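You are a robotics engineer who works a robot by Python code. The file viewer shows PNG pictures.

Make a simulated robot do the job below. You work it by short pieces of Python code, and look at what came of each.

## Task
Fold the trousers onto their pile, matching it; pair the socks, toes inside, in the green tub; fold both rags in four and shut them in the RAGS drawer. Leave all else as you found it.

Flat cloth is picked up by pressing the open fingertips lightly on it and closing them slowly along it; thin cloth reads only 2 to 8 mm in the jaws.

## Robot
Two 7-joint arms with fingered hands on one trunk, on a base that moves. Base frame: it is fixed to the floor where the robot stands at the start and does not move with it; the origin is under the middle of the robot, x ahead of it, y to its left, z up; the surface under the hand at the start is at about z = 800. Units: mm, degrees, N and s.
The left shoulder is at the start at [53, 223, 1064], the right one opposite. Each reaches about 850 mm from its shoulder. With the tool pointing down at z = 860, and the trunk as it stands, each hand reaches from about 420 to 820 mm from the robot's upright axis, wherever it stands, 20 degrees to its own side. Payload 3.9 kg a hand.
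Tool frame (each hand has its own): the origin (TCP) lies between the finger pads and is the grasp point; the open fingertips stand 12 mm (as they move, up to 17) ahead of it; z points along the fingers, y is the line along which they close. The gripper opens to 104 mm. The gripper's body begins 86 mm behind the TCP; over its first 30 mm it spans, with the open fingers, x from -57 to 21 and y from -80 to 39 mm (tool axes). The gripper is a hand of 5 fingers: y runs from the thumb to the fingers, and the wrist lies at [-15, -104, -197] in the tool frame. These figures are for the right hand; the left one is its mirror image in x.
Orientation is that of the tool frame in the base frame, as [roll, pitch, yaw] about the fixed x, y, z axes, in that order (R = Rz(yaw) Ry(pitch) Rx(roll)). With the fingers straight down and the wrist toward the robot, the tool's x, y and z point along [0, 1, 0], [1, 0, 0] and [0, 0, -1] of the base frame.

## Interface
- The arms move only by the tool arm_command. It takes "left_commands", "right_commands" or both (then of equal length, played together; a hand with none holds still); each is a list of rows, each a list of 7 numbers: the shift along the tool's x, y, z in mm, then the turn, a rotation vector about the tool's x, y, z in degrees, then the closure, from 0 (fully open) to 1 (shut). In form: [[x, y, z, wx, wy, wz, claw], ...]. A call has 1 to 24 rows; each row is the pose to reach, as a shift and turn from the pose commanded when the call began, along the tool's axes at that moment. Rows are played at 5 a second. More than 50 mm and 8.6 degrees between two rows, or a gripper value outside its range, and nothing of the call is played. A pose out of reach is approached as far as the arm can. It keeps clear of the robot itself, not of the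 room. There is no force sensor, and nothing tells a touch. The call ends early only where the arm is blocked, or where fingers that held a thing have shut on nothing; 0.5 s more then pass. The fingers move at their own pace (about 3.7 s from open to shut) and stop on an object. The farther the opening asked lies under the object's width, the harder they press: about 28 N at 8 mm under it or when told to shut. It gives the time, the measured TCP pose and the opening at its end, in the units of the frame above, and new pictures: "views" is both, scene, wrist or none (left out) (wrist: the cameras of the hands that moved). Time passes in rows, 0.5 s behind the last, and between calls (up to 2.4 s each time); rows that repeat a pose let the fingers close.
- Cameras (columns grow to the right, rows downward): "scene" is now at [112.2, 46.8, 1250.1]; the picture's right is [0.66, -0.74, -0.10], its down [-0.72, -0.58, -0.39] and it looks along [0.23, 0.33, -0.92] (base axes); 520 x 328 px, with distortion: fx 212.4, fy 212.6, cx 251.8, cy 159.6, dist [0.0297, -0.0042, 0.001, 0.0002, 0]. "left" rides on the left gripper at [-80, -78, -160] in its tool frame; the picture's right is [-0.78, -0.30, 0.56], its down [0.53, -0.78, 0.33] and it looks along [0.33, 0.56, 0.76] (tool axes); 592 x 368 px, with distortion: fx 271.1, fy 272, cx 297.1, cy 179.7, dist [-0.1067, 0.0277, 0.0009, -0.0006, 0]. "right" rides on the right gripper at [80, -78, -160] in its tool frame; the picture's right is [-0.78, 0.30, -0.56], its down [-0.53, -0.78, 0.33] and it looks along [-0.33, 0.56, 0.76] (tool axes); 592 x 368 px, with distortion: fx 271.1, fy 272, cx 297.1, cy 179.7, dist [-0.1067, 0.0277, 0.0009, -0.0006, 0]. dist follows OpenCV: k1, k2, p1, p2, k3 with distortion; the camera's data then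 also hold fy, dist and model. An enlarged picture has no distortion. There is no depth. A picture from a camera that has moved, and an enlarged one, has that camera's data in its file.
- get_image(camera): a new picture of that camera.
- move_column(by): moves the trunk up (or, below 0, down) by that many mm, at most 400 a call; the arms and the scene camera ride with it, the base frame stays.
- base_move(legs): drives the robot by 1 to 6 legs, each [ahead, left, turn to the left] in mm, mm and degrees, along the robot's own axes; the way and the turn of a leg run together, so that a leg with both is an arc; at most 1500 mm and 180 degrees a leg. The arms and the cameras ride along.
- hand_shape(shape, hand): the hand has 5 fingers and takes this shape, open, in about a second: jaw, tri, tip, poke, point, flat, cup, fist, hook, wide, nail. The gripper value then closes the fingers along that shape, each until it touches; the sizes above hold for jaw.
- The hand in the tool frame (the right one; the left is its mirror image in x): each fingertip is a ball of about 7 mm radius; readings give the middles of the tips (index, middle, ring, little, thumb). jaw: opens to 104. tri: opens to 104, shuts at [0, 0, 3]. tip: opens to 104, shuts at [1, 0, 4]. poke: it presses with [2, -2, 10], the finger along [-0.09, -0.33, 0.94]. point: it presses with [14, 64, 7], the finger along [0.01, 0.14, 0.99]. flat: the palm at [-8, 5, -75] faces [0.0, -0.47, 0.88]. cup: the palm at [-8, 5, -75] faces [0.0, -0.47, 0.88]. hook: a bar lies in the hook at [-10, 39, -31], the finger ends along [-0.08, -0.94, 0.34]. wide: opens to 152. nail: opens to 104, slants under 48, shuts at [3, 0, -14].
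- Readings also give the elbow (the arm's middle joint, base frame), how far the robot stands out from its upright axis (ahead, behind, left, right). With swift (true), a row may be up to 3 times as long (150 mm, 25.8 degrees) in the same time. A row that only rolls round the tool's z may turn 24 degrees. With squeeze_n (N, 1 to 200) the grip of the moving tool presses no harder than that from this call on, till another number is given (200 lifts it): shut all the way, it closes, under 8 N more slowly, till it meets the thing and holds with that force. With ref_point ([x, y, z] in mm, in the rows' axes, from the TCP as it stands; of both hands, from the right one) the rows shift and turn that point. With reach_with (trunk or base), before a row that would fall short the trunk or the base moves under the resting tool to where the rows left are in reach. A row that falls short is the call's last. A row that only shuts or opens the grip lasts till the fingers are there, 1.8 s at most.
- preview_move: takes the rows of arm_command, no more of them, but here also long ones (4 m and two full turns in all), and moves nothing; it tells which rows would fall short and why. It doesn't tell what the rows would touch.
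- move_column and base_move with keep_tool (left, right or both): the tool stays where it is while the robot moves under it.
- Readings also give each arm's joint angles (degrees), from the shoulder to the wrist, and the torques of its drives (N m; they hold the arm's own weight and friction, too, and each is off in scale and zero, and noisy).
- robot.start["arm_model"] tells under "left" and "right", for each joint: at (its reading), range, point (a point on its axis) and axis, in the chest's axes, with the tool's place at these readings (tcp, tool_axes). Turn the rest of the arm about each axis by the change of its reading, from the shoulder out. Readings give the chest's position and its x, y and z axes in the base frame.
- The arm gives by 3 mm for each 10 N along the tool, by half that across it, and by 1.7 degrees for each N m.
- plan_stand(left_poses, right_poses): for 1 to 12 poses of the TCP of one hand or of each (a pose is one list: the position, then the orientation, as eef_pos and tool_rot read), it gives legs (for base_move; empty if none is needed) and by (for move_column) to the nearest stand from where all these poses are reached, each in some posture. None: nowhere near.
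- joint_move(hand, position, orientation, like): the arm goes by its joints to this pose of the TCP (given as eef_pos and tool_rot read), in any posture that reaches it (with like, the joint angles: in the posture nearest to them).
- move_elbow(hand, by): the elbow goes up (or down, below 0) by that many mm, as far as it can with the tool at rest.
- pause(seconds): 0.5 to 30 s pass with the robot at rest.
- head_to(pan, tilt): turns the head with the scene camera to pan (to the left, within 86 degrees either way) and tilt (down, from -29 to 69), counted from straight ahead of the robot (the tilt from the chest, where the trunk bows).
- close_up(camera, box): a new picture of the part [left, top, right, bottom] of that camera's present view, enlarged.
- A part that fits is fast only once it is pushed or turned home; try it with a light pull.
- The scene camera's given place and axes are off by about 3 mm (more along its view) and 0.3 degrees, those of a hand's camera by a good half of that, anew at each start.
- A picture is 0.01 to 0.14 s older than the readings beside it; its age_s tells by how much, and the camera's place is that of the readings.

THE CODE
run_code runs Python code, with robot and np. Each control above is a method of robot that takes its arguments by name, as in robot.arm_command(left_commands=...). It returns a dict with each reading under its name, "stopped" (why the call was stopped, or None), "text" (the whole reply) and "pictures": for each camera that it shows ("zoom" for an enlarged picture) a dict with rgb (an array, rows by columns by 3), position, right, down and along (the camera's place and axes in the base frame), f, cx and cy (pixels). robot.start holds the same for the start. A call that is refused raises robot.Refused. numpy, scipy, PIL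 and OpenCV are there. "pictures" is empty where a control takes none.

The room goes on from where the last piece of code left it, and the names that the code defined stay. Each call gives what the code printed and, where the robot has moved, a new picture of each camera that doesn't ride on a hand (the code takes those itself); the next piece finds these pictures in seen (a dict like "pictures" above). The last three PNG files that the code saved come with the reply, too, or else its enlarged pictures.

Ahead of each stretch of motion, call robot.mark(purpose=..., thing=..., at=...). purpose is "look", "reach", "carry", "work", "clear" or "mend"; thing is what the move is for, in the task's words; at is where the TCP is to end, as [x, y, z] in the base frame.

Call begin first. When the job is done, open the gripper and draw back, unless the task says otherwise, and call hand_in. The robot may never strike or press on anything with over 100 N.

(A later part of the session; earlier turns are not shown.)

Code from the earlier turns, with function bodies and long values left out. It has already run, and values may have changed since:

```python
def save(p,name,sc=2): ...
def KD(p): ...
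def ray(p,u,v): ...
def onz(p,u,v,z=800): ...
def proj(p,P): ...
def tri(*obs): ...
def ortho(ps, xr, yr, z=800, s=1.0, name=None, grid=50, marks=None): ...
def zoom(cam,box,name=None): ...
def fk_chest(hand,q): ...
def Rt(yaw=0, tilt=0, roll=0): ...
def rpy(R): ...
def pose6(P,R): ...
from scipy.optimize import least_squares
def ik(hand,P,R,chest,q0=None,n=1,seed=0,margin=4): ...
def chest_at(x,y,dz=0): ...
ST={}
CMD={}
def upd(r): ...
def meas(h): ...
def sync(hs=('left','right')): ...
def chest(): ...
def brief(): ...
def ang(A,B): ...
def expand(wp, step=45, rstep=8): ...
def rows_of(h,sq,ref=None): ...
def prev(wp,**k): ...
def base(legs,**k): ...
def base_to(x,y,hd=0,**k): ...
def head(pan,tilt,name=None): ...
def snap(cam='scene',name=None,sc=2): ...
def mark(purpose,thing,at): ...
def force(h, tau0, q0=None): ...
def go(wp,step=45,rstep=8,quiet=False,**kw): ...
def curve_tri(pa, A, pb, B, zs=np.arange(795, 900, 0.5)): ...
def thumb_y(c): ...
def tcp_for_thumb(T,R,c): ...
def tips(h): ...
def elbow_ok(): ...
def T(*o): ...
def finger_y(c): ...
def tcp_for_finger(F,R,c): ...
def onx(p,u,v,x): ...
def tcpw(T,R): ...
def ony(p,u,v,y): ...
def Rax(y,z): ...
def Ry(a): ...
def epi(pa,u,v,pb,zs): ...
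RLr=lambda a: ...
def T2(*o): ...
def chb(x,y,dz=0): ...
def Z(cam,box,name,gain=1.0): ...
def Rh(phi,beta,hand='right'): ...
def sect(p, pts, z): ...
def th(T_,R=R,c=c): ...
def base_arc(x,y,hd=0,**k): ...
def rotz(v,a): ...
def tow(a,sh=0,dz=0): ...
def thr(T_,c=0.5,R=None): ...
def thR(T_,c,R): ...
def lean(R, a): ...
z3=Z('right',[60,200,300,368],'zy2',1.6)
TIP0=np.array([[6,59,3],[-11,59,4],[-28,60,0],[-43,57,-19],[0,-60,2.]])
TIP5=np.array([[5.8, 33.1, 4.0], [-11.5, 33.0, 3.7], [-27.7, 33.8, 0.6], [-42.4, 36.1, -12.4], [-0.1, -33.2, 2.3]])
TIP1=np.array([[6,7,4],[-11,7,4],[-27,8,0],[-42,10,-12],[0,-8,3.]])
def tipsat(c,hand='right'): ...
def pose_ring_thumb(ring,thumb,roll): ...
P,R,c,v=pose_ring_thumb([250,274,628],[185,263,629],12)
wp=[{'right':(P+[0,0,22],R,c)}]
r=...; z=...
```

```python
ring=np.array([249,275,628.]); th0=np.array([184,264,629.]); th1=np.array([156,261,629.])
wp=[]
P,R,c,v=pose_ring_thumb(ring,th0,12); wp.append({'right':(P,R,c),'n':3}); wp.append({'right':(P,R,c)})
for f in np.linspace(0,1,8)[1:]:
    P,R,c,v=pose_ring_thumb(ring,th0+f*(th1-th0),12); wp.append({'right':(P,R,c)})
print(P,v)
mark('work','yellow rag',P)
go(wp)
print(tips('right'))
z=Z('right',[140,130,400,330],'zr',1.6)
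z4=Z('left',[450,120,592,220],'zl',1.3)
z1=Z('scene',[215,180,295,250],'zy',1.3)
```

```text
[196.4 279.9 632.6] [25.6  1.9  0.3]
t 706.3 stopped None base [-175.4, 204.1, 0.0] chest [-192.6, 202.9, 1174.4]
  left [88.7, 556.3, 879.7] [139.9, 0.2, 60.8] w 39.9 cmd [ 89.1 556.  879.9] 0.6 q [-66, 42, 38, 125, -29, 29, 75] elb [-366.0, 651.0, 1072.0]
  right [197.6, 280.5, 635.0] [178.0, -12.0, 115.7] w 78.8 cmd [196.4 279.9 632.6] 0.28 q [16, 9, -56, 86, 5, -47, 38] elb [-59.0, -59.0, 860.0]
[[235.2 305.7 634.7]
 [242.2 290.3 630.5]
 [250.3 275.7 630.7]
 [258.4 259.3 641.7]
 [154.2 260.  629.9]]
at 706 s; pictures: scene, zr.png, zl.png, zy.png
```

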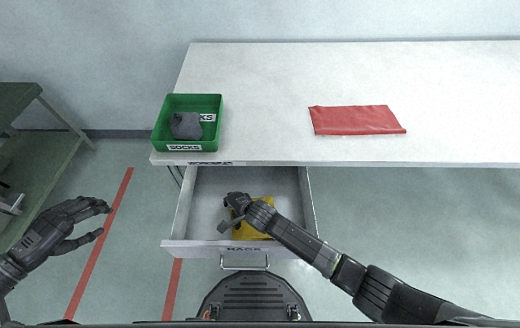

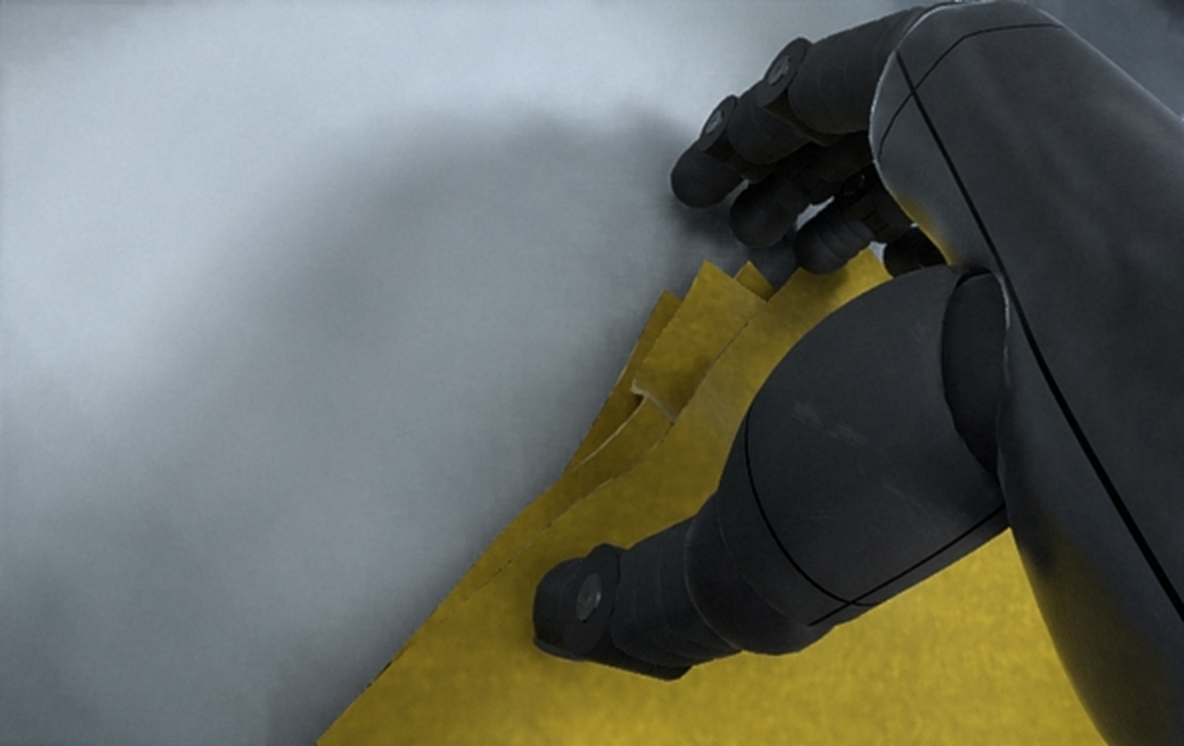

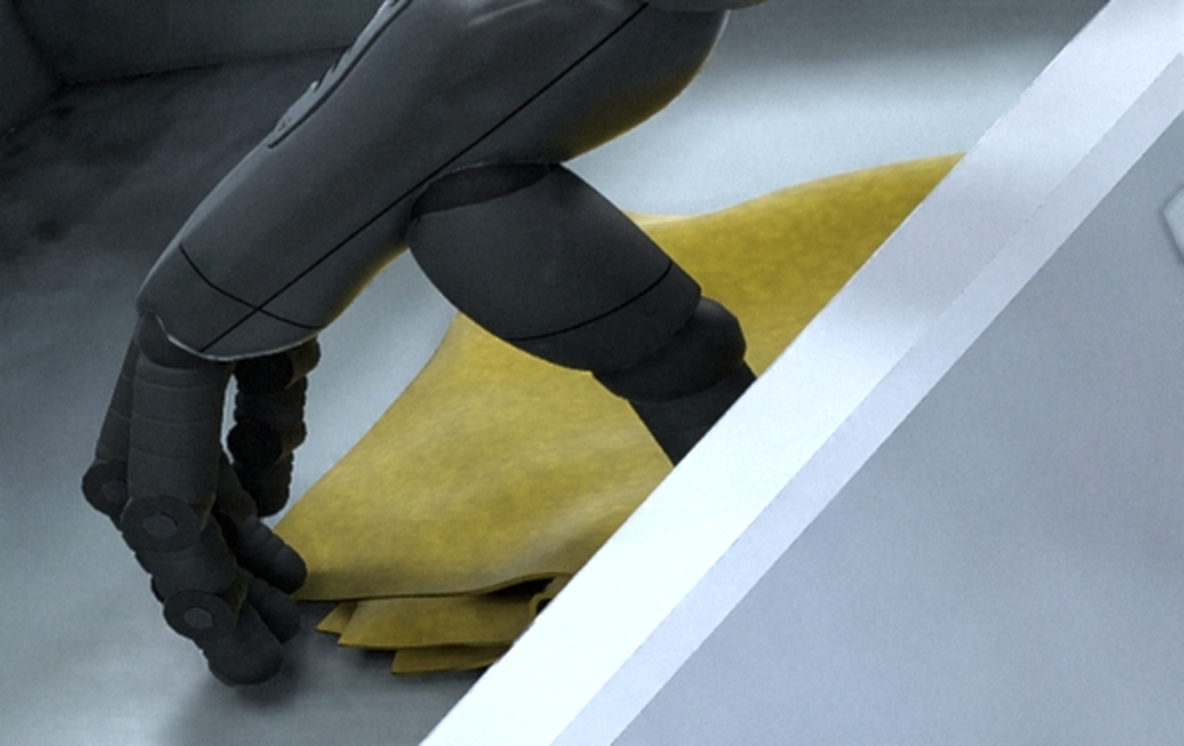

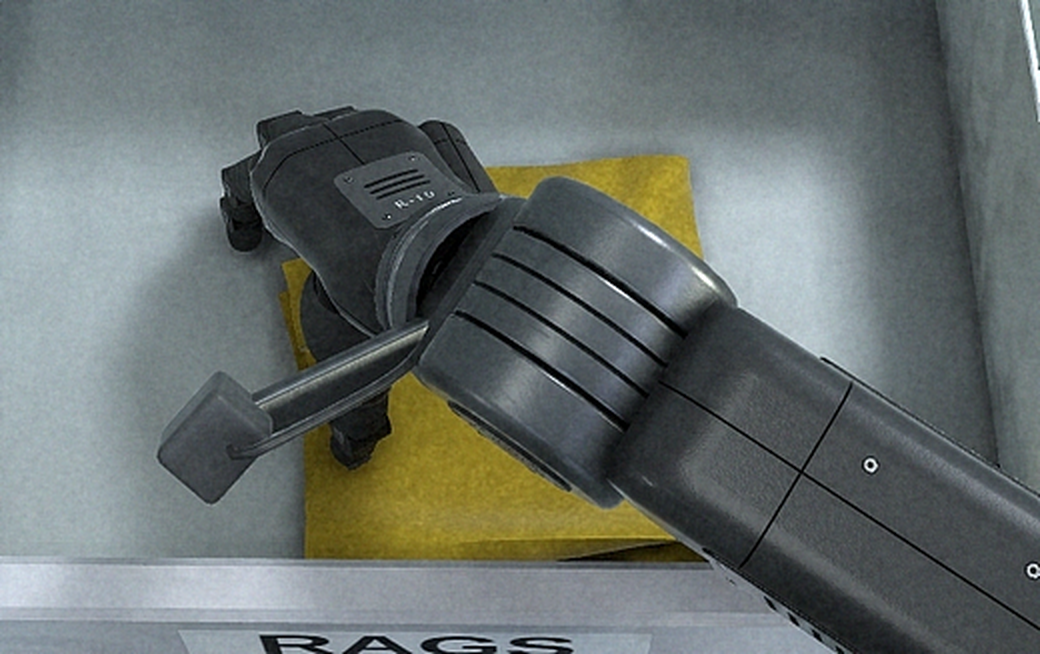

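```python
print('c3',T2((z,707,261),(z4,338,645)))
print('c2',T2((z,751,261),(z4,316,629)))
print('c1',T2((z,666,292),(z4,392,672)))
print('c4',onz(z,868/2,250/2,627))
print('edge4',onz(z,768/2,302/2,628),onz(z,700/2,385/2,636))
print('fold far',onz(z1,688/2,157/2,632))
print(ST['right_fingertips'])
```

```text
c3 (array([226.4, 291.8, 625.4]), [0.5, 0.5])
c2 (array([237.9, 285. , 621.8]), [0.2, 0.2])
c1 (array([215.7, 292.7, 620.5]), [0.5, 0.5])
c4 [262.5 267.7 627. ]
edge4 [228.9 275.6 628. ] [197.4 273.6 636. ]
fold far [273.1 124.  632. ]
[[6.2, 44.7, 3.2], [-11.2, 44.3, 3.8], [-27.5, 45.4, 0.1], [-43.1, 46.1, -14.4], [-0.7, -48.1, 3.4]]
at 706 s; pictures: none, as the robot has not moved
```

```python
wp=[]
for f in np.linspace(0,1,8)[1:]:
    rz=628+7*min(1,f*3)
    P,R,c,v=pose_ring_thumb([251,275,rz],np.array([156,261,629.])+f*np.array([32,2,0.]),12); wp.append({'right':(P,R,c)})
mark('mend','yellow rag',P)
go(wp)
print(tips('right'))
z=Z('right',[140,130,400,330],'zr',1.6)
z4=Z('left',[450,120,592,220],'zl',1.3)
```

```text
t 708.3 stopped None base [-175.4, 204.1, 0.0] chest [-192.5, 202.6, 1174.4]
  left [88.8, 556.2, 879.8] [139.9, 0.2, 60.7] w 39.9 cmd [ 89.1 556.  879.9] 0.6 q [-66, 42, 38, 124, -29, 29, 75] elb [-366.0, 651.0, 1072.0]
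  right [211.1, 279.5, 637.8] [170.2, -12.0, 128.1] w 38.8 cmd [210.9 279.1 636.2] 0.59 q [22, 15, -62, 84, 15, -34, 30] elb [-34.0, -88.0, 874.0]
[[227.3 299.1 639. ]
 [238.4 287.1 636.6]
 [246.7 272.5 636.1]
 [258.  257.9 644.6]
 [190.3 265.1 632.2]]
at 708 s; pictures: scene, zr.png, zl.png
```

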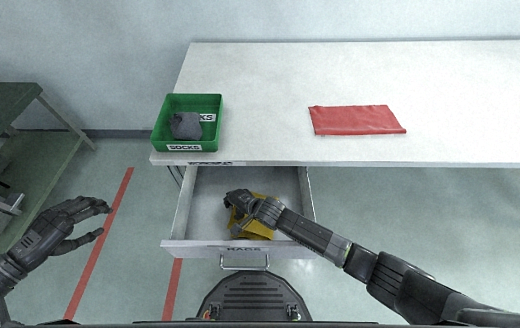

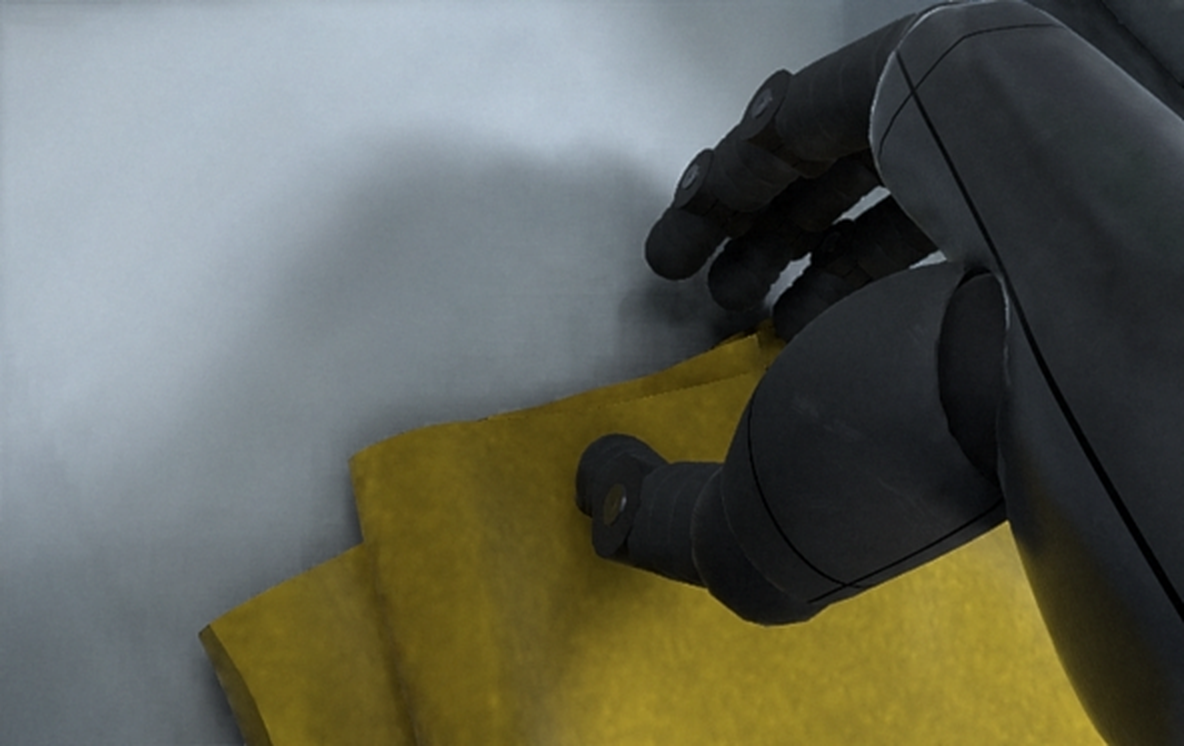

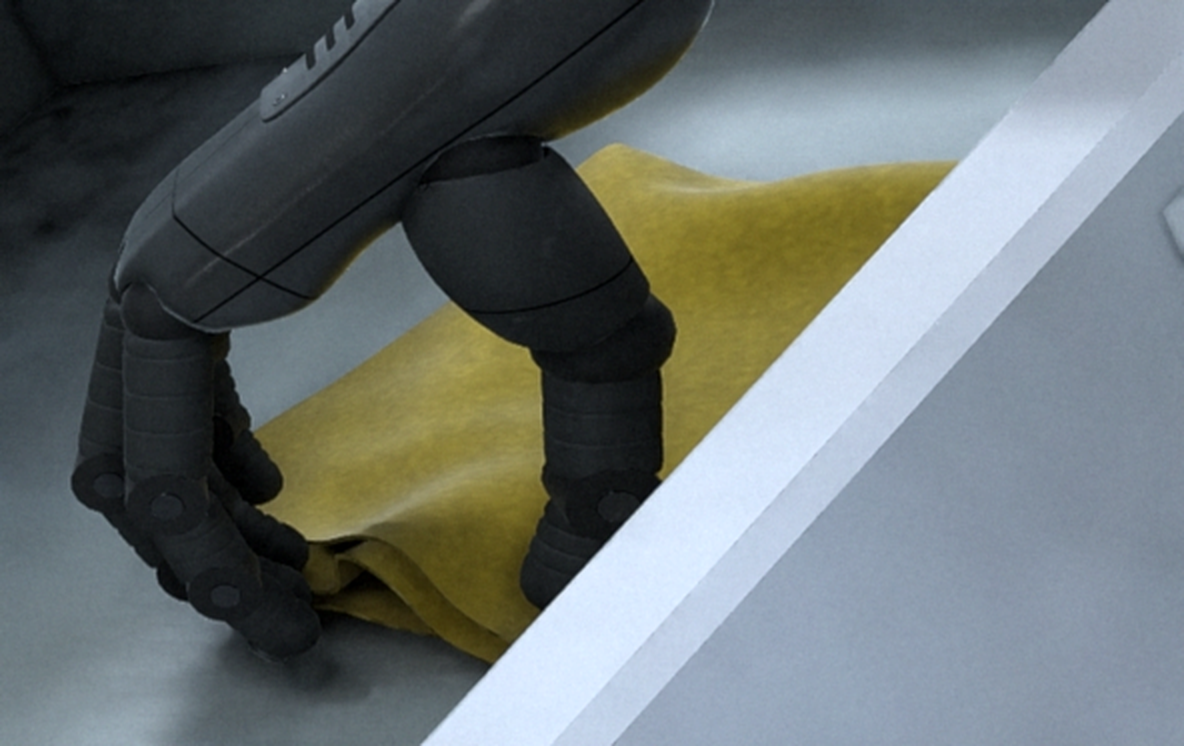

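```python
z1=Z('scene',[215,180,295,250],'zy',1.3)
z=Z('right',[250,180,340,245],'zr',2.2)
z4=Z('left',[470,180,540,220],'zl',1.8)
```

```text
at 708 s; pictures: zy.png, zr.png, zl.png
```

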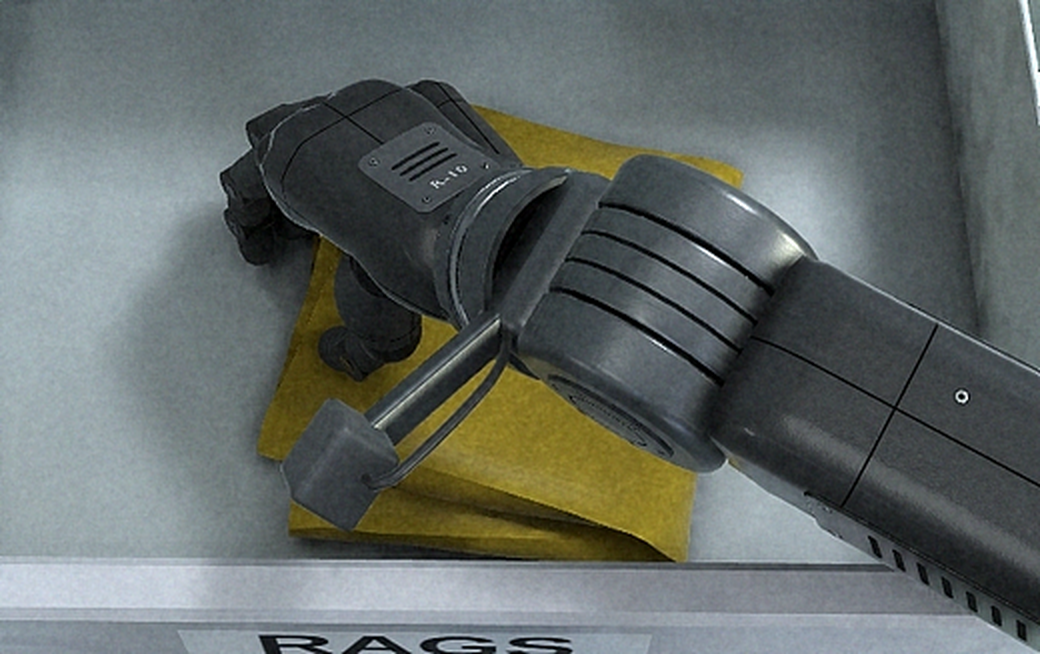

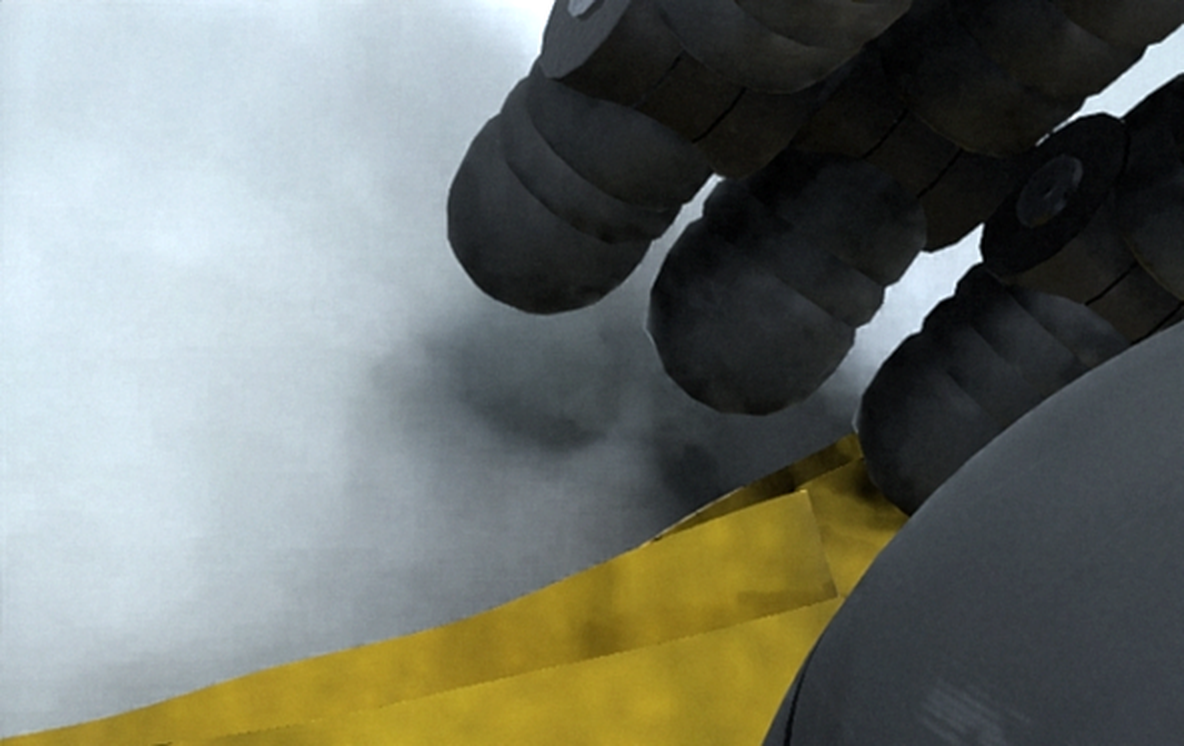

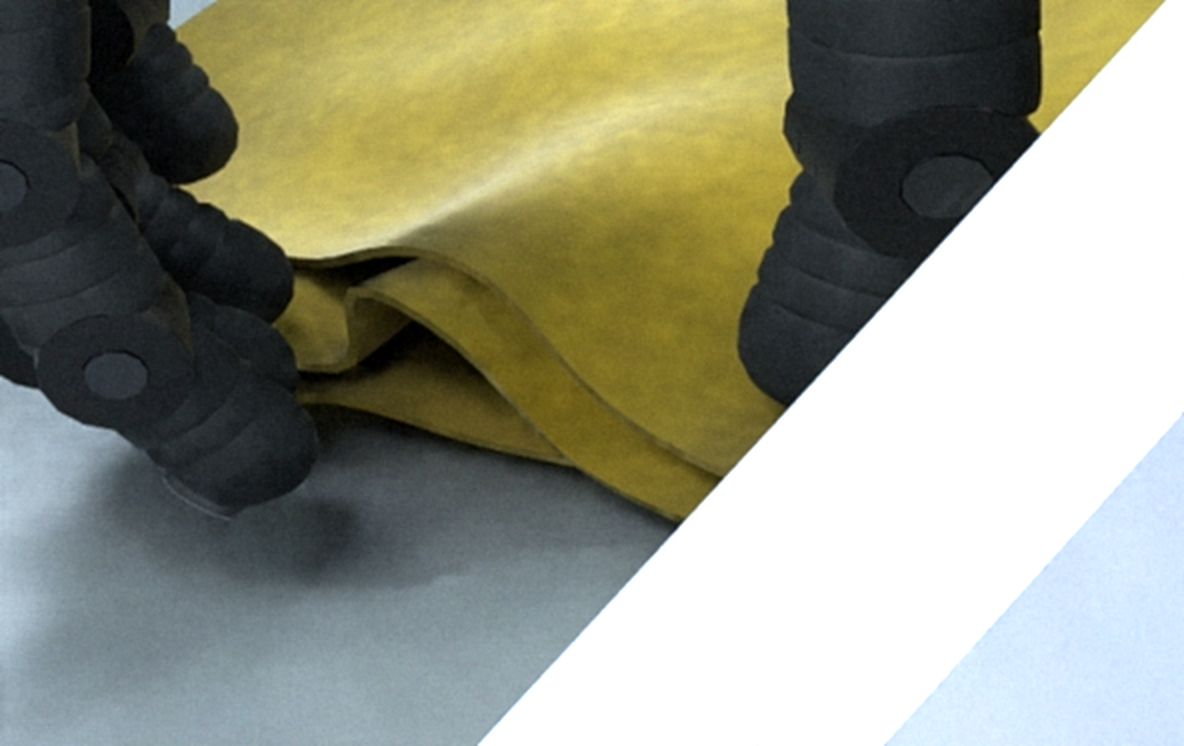

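```python
print('ruck peak',T2((z,807,490),(z4,355,290)))
print('edge3',onz(z,862/2,458/2,627),'edge1',onz(z,856/2,434/2,622))
print('edge4',onz(z,838/2,597/2,638),onz(z,300/2,718/2,627))
print('edge3 near',onz(z,100/2,718/2,625))
print('top roll',onz(z1,258/2,455/2,634),'bot roll',onz(z1,289/2,535/2,630),'far fold',onz(z1,740/2,163/2,634))
print('foot',T2((z,795,488),(z4,340,371)))
```

```text
ruck peak (array([231.4, 275.5, 638.2]), [0.1, 0.1])
edge3 [246.6 277.  627. ] edge1 [251.9 279.5 622. ]
edge4 [228.3 268.6 638. ] [197.  281.1 627. ]
edge3 near [186.8 287.6 625. ]
top roll [150.3 289.5 634. ] bot roll [122.6 276.6 630. ] far fold [269.6 103.1 634. ]
foot (array([238.3, 277.3, 627.2]), [1.1, 1.1])
at 708 s; pictures: none, as the robot has not moved
```

```python
ring=np.array([256,268,626.]); th0=np.array([188,264,629.3])
P,R,c,v=pose_ring_thumb([256,268,634],th0,14); wp=[{'right':(P,R,c)}]
P,R,c,v=pose_ring_thumb(ring,th0,14); wp.append({'right':(P,R,c),'n':2})
print(P,v)
mark('work','yellow rag',P)
go(wp)
print(tips('right'),ST['right_fingertips'])
z=Z('right',[250,180,340,245],'zr',2.2)
z4=Z('left',[470,180,540,220],'zl',1.8)
```

```text
[215.7 277.5 632.4] [26.9  1.5  0.5]
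t 709.8 stopped None base [-175.4, 204.1, 0.0] chest [-192.7, 202.9, 1174.6]
  left [88.5, 556.2, 879.9] [139.9, 0.2, 60.7] w 39.9 cmd [ 89.1 556.  879.9] 0.6 q [-66, 42, 38, 125, -29, 29, 75] elb [-366.0, 651.0, 1072.0]
  right [216.4, 278.3, 635.1] [178.2, -13.9, 117.2] w 49.0 cmd [215.7 277.5 632.4] 0.55 q [21, 10, -57, 82, 12, -44, 35] elb [-36.9, -63.0, 868.0]
[[240.5 297.8 633.1]
 [248.4 283.5 630.2]
 [255.8 268.  629.5]
 [266.1 253.8 637.8]
 [187.  262.5 631. ]] [[5.7, 30.2, 4.4], [-10.9, 30.7, 3.3], [-27.7, 30.4, -0.1], [-42.5, 33.4, -12.3], [-1.6, -33.5, 2.8]]
at 710 s; pictures: scene, zr.png, zl.png
```

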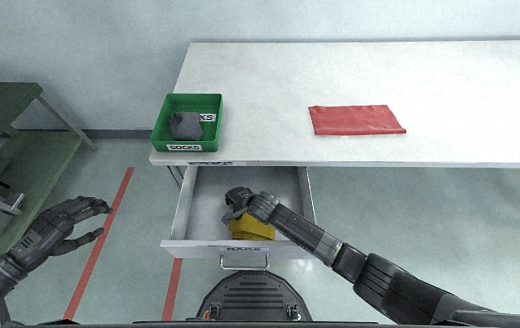

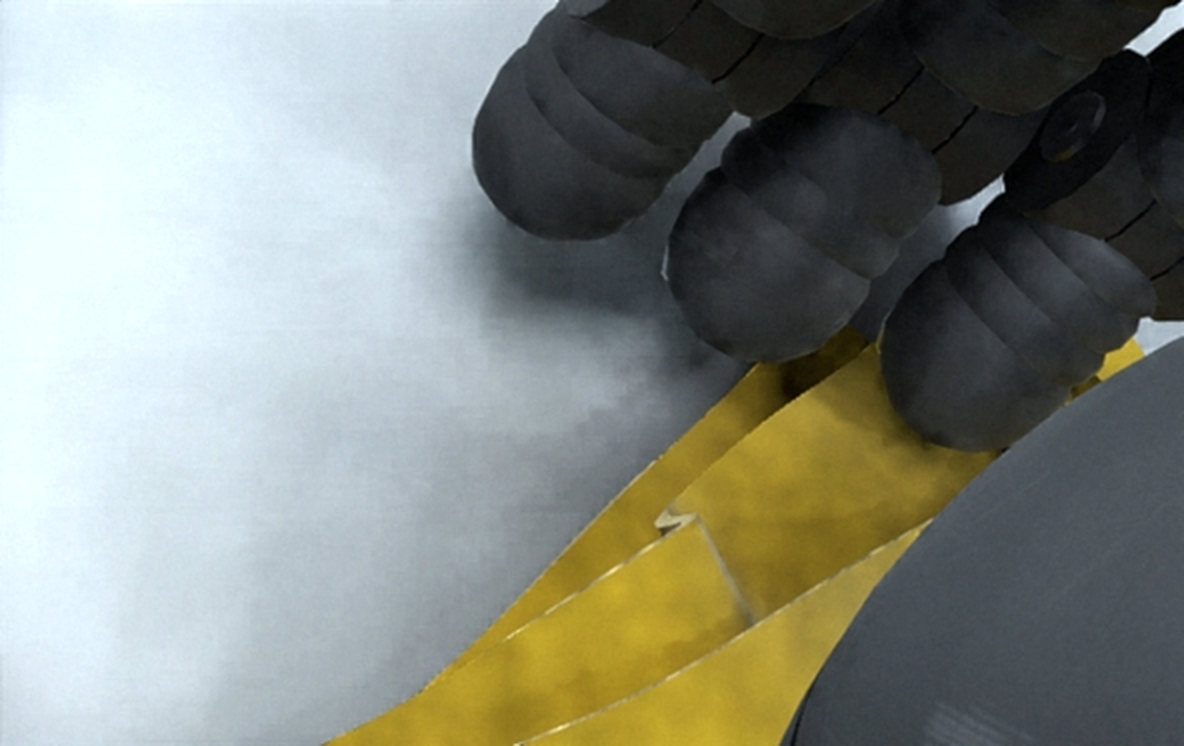

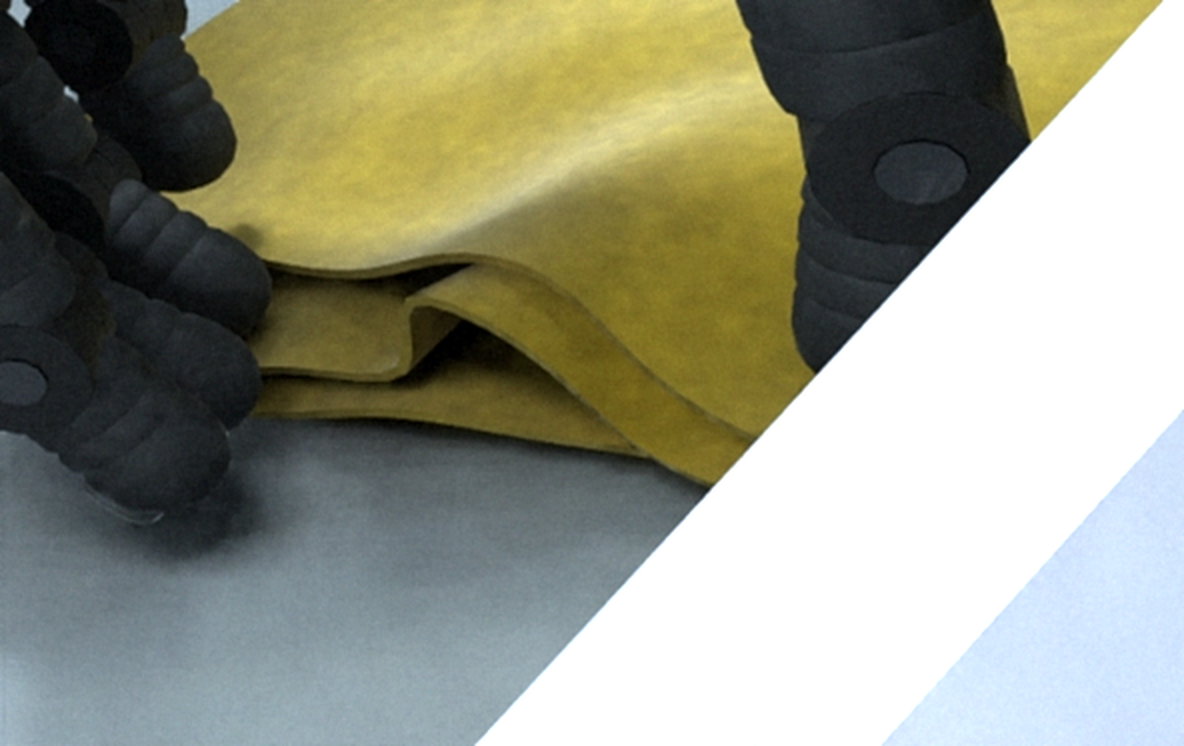

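```python
ring=np.array([256,268,625.3])
wp=[]
for f in (0.25,0.5,0.75,1):
    P,R,c,v=pose_ring_thumb(ring,th0+f*np.array([-14,0,0])+[0,0,0.7],14); wp.append({'right':(P,R,c)})
go(wp)
print(tips('right'),ST['right_fingertips'])
z=Z('right',[200,160,360,290],'zr',2.0)
z4=Z('left',[470,180,540,220],'zl',1.8)
```

```text
t 711.2 stopped None base [-175.4, 204.1, 0.0] chest [-192.9, 202.8, 1174.6]
  left [88.7, 556.3, 879.7] [139.9, 0.2, 60.8] w 39.9 cmd [ 89.1 556.  879.9] 0.6 q [-66, 42, 38, 124, -29, 29, 75] elb [-365.0, 651.0, 1072.0]
  right [210.5, 278.5, 634.8] [179.3, -13.7, 112.6] w 64.0 cmd [209.8 278.1 632.3] 0.4 q [18, 9, -55, 84, 7, -47, 40] elb [-50.0, -55.0, 863.0]
[[243.7 299.  632.7]
 [248.5 283.9 628.8]
 [258.7 270.2 629. ]
 [263.9 254.1 637.2]
 [171.4 262.6 630.9]] [[5.5, 38.5, 4.0], [-10.8, 37.1, 4.0], [-26.8, 41.3, -0.1], [-41.3, 40.1, -12.0], [-0.6, -42.3, 3.3]]
at 711 s; pictures: scene, zr.png, zl.png
```

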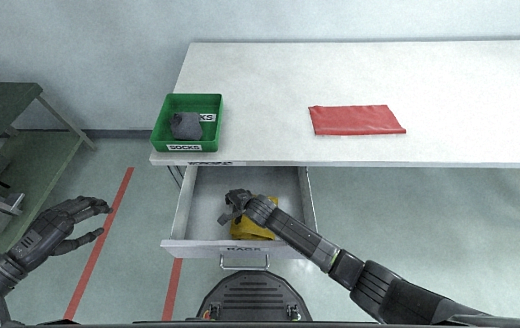

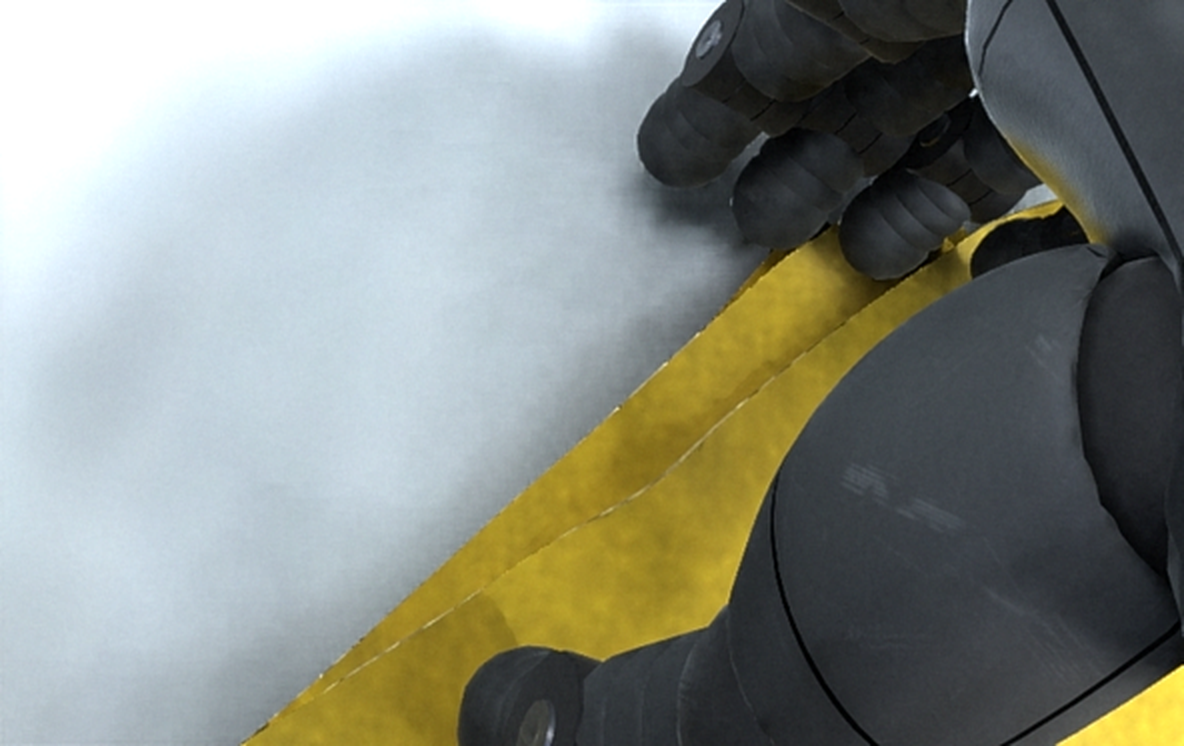

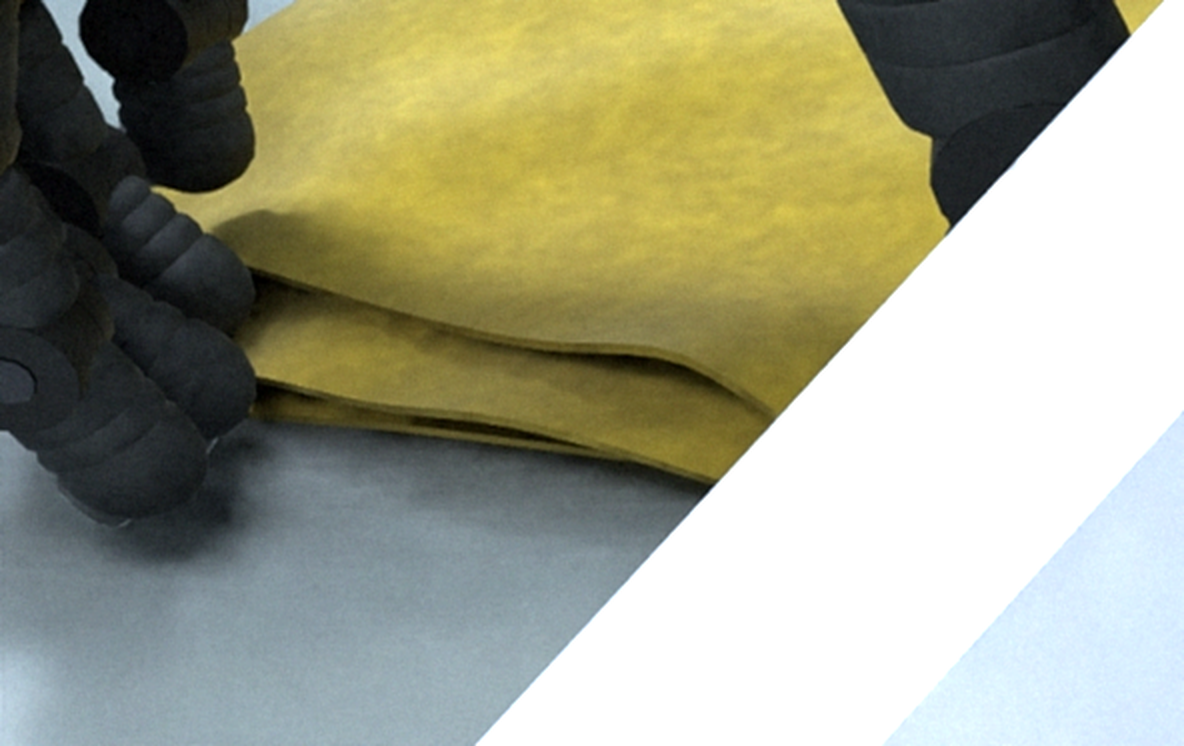

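```python
wp=[]
for f in (0.25,0.5,0.75,1):
    P,R,c,v=pose_ring_thumb(ring,th0+[-14,0,0.7]+f*np.array([-20,0,0.2]),14); wp.append({'right':(P,R,c)})
go(wp)
print(tips('right'),ST['right_fingertips'])
z=Z('right',[200,150,400,300],'zr',2.0)
z4=Z('left',[450,120,592,220],'zl',1.3)
z1=Z('scene',[215,180,295,250],'zy',1.3)
```

```text
t 712.5 stopped None base [-175.4, 204.1, 0.0] chest [-193.0, 203.0, 1174.5]
  left [88.6, 556.4, 879.8] [139.9, 0.2, 60.8] w 39.9 cmd [ 89.1 556.  879.9] 0.6 q [-66, 42, 38, 124, -29, 29, 75] elb [-365.0, 651.0, 1072.0]
  right [201.2, 279.0, 633.9] [179.5, -13.8, 107.8] w 84.0 cmd [200.8 278.6 632.3] 0.2 q [15, 8, -54, 85, 0, -49, 46] elb [-66.0, -50.0, 858.0]
[[245.2 300.  631.5]
 [251.3 284.5 627.4]
 [261.1 270.3 629. ]
 [259.  251.8 637.8]
 [149.9 263.4 631.8]] [[5.8, 48.3, 4.3], [-11.3, 49.4, 4.3], [-27.0, 54.4, -1.1], [-41.4, 46.8, -13.8], [0.3, -53.6, 1.8]]
at 713 s; pictures: scene, zr.png, zl.png, zy.png
```

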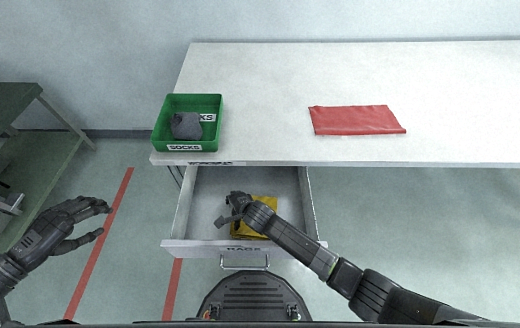

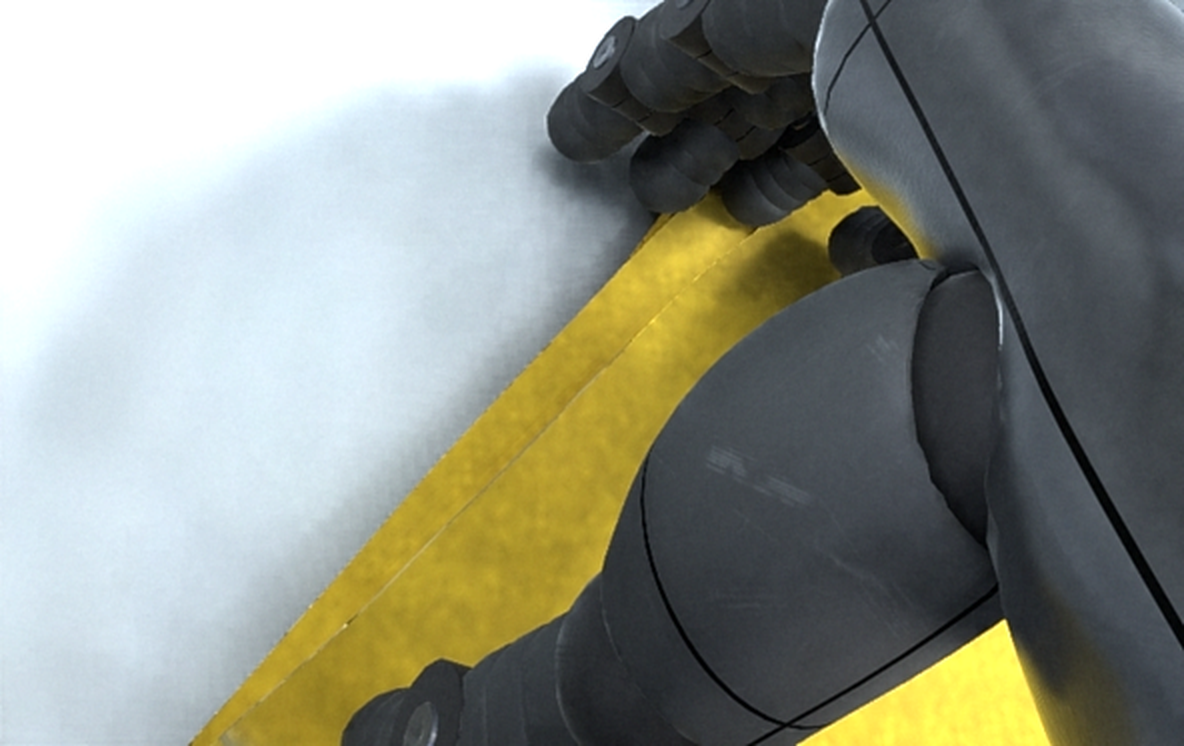

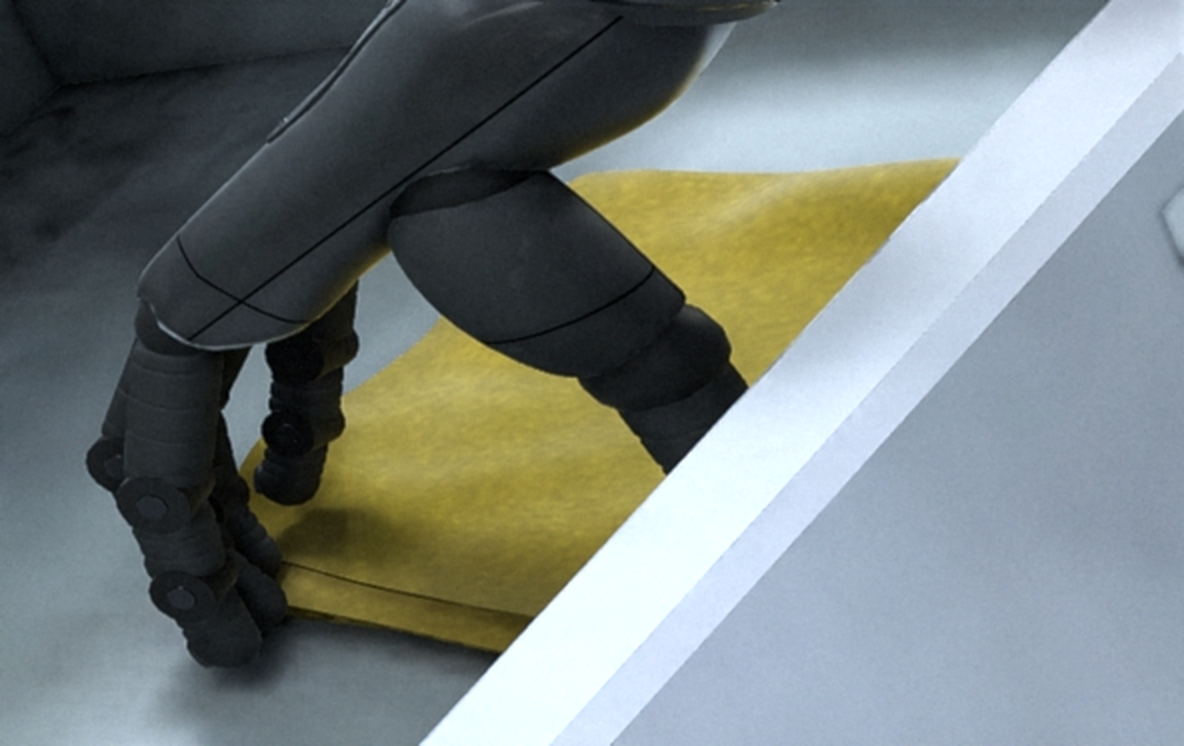

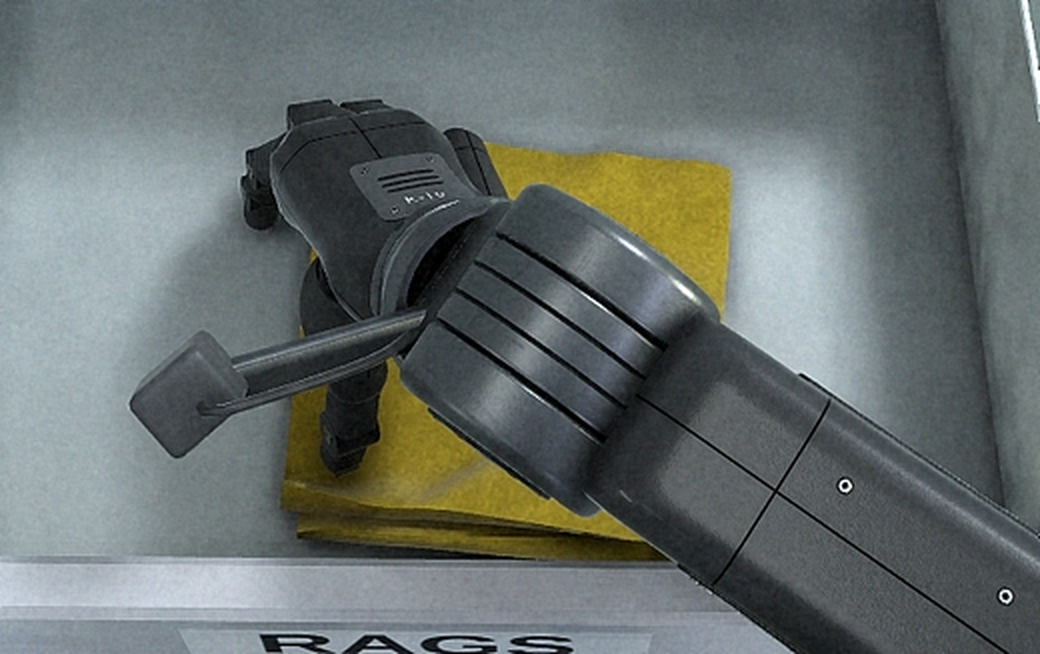

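```python
P0,R0,c0=CMD['right']
R=Rt(88,0,0); c=0.2
Pd=np.array([190,190,634.])
wp=[{'right':(P0+[0,0,22],R0,c0),'n':2},{'right':(Pd+[0,0,32],R,c)}]
r=prev(wp)
if 'every row' in r['text']:
    mark('reach','yellow rag',Pd)
    go(wp)
    print(tips('right'))
    z4=Z('left',[450,120,592,220],'zl',1.3)
    z1=Z('scene',[215,180,295,250],'zy',1.3)
    r=snap('right','r')
```

```text
11 rows: every row is in reach
right fingertips at the last pose, as now bent (base frame): [[185.0, 238.0, 662.0], [202.0, 239.0, 662.0], [219.0, 243.0, 667.0], [233.0, 235.0, 680.0], [188.0, 137.0, 664.0]]
t 715.2 stopped None base [-175.4, 204.1, 0.0] chest [-192.0, 202.3, 1175.5]
  left [88.8, 556.4, 879.7] [139.9, 0.2, 60.8] w 39.9 cmd [ 89.1 556.  879.9] 0.6 q [-66, 42, 38, 124, -29, 29, 75] elb [-366.0, 650.0, 1072.0]
  right [189.9, 189.8, 666.1] [-179.9, 0.1, 177.9] w 81.9 cmd [190. 190. 666.] 0.2 q [46, 29, -83, 88, 72, -42, -38] elb [56.0, -163.0, 962.0]
[[185.6 239.3 662.3]
 [202.2 237.5 661.8]
 [220.2 237.5 666.1]
 [235.4 237.8 680.6]
 [189.  140.9 663. ]]
at 715 s; pictures: scene, zl.png, zy.png, r.png
```

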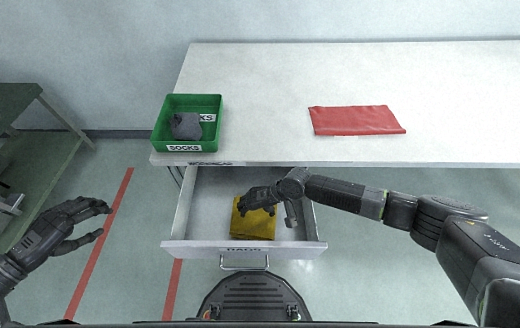

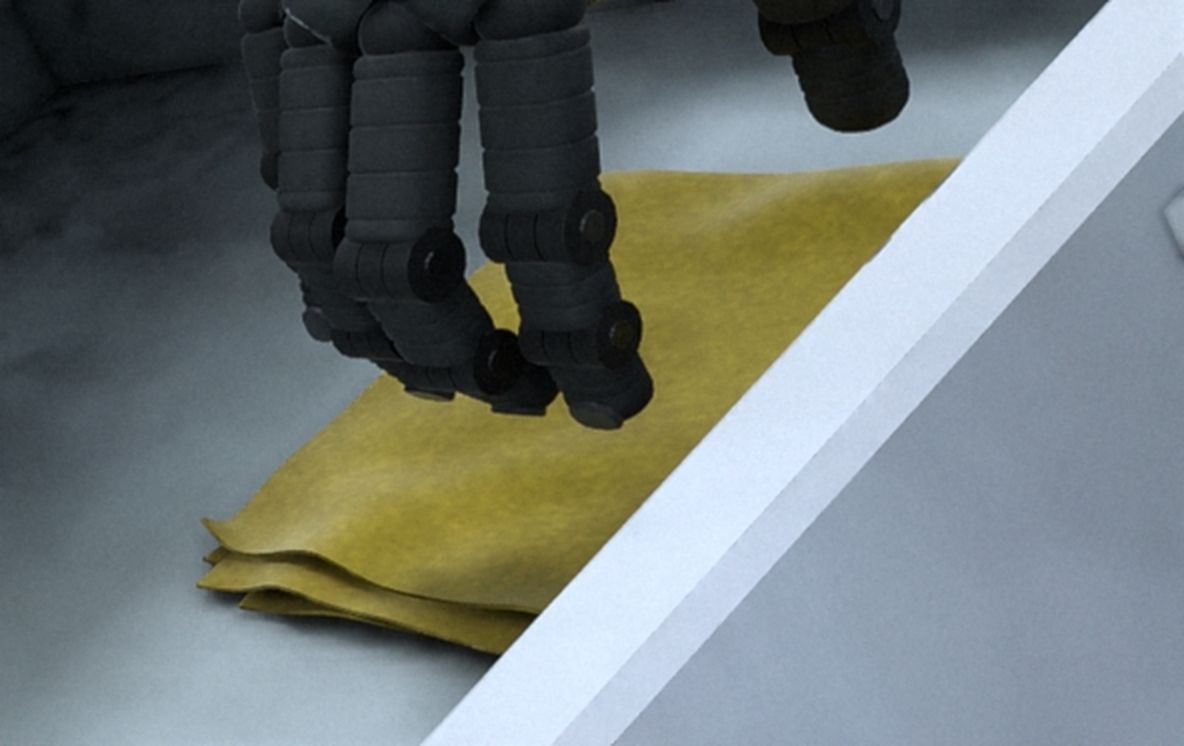

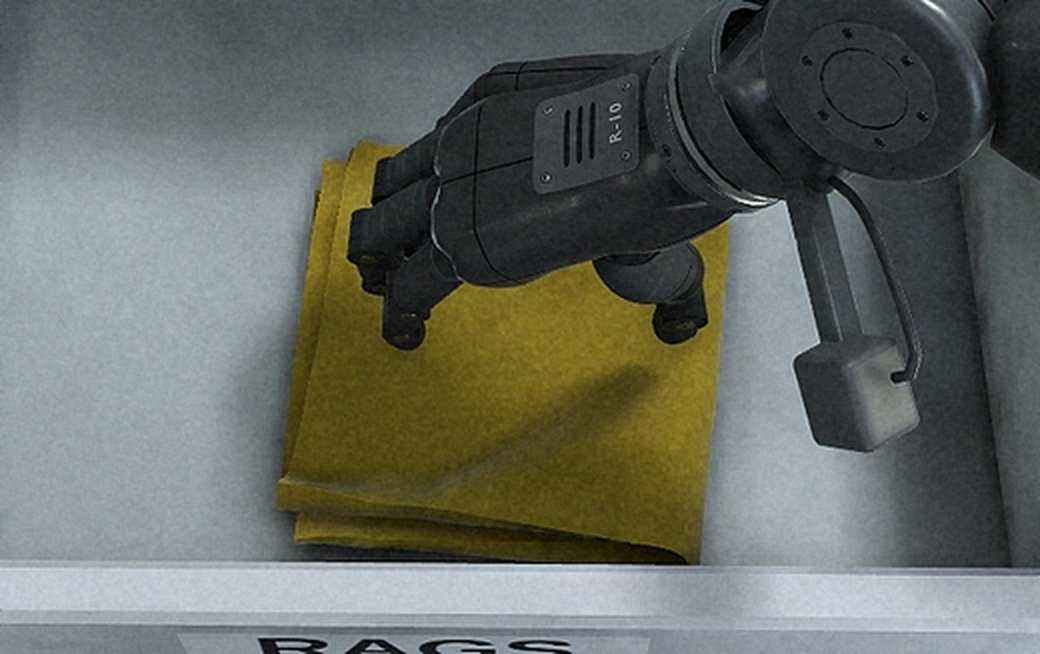

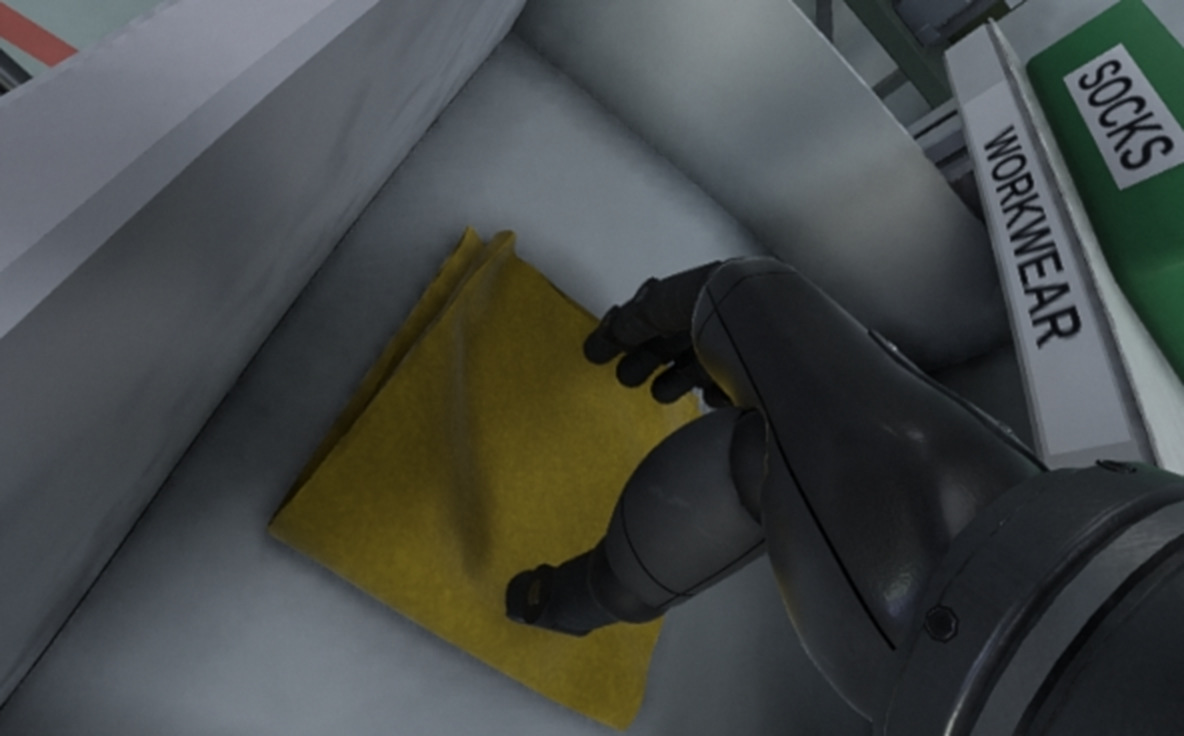

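```python
R=Rt(88,-1,0); R2=Rt(91,-1,0)
Pd=np.array([190,190,634.]); Pe=np.array([192,118,634.])
wp=[{'right':(Pd,R,c),'n':3},{'right':(Pe,R2,c),'n':6},{'right':(Pe+[0,4,25],R2,c),'n':2},{'right':(Pe+[0,25,110],Rt(85,0),c)}]
r=prev(wp)
if 'every row' in r['text']:
    mark('carry','yellow rag',Pe)
    go(wp)
    z1=Z('scene',[225,180,315,255],'zy',1.3)
    r=snap('right','r')
```

```text
13 rows: every row is in reach
right fingertips at the last pose, as now bent (base frame): [[190.0, 193.0, 740.0], [207.0, 190.0, 740.0], [224.0, 190.0, 744.0], [239.0, 188.0, 759.0], [188.0, 94.0, 741.0]]
t 718.5 stopped None base [-175.4, 204.1, 0.0] chest [-191.9, 201.9, 1175.0]
  left [88.8, 556.1, 879.8] [139.9, 0.2, 60.8] w 39.9 cmd [ 89.1 556.  879.9] 0.6 q [-66, 42, 38, 124, -29, 29, 75] elb [-366.0, 650.0, 1072.0]
  right [191.5, 143.2, 744.5] [-179.9, 0.1, 175.0] w 82.6 cmd [192. 143. 744.] 0.2 q [50, 40, -79, 103, 73, -47, -30] elb [49.0, -219.0, 1003.0]
at 719 s; pictures: scene, zy.png, r.png
```

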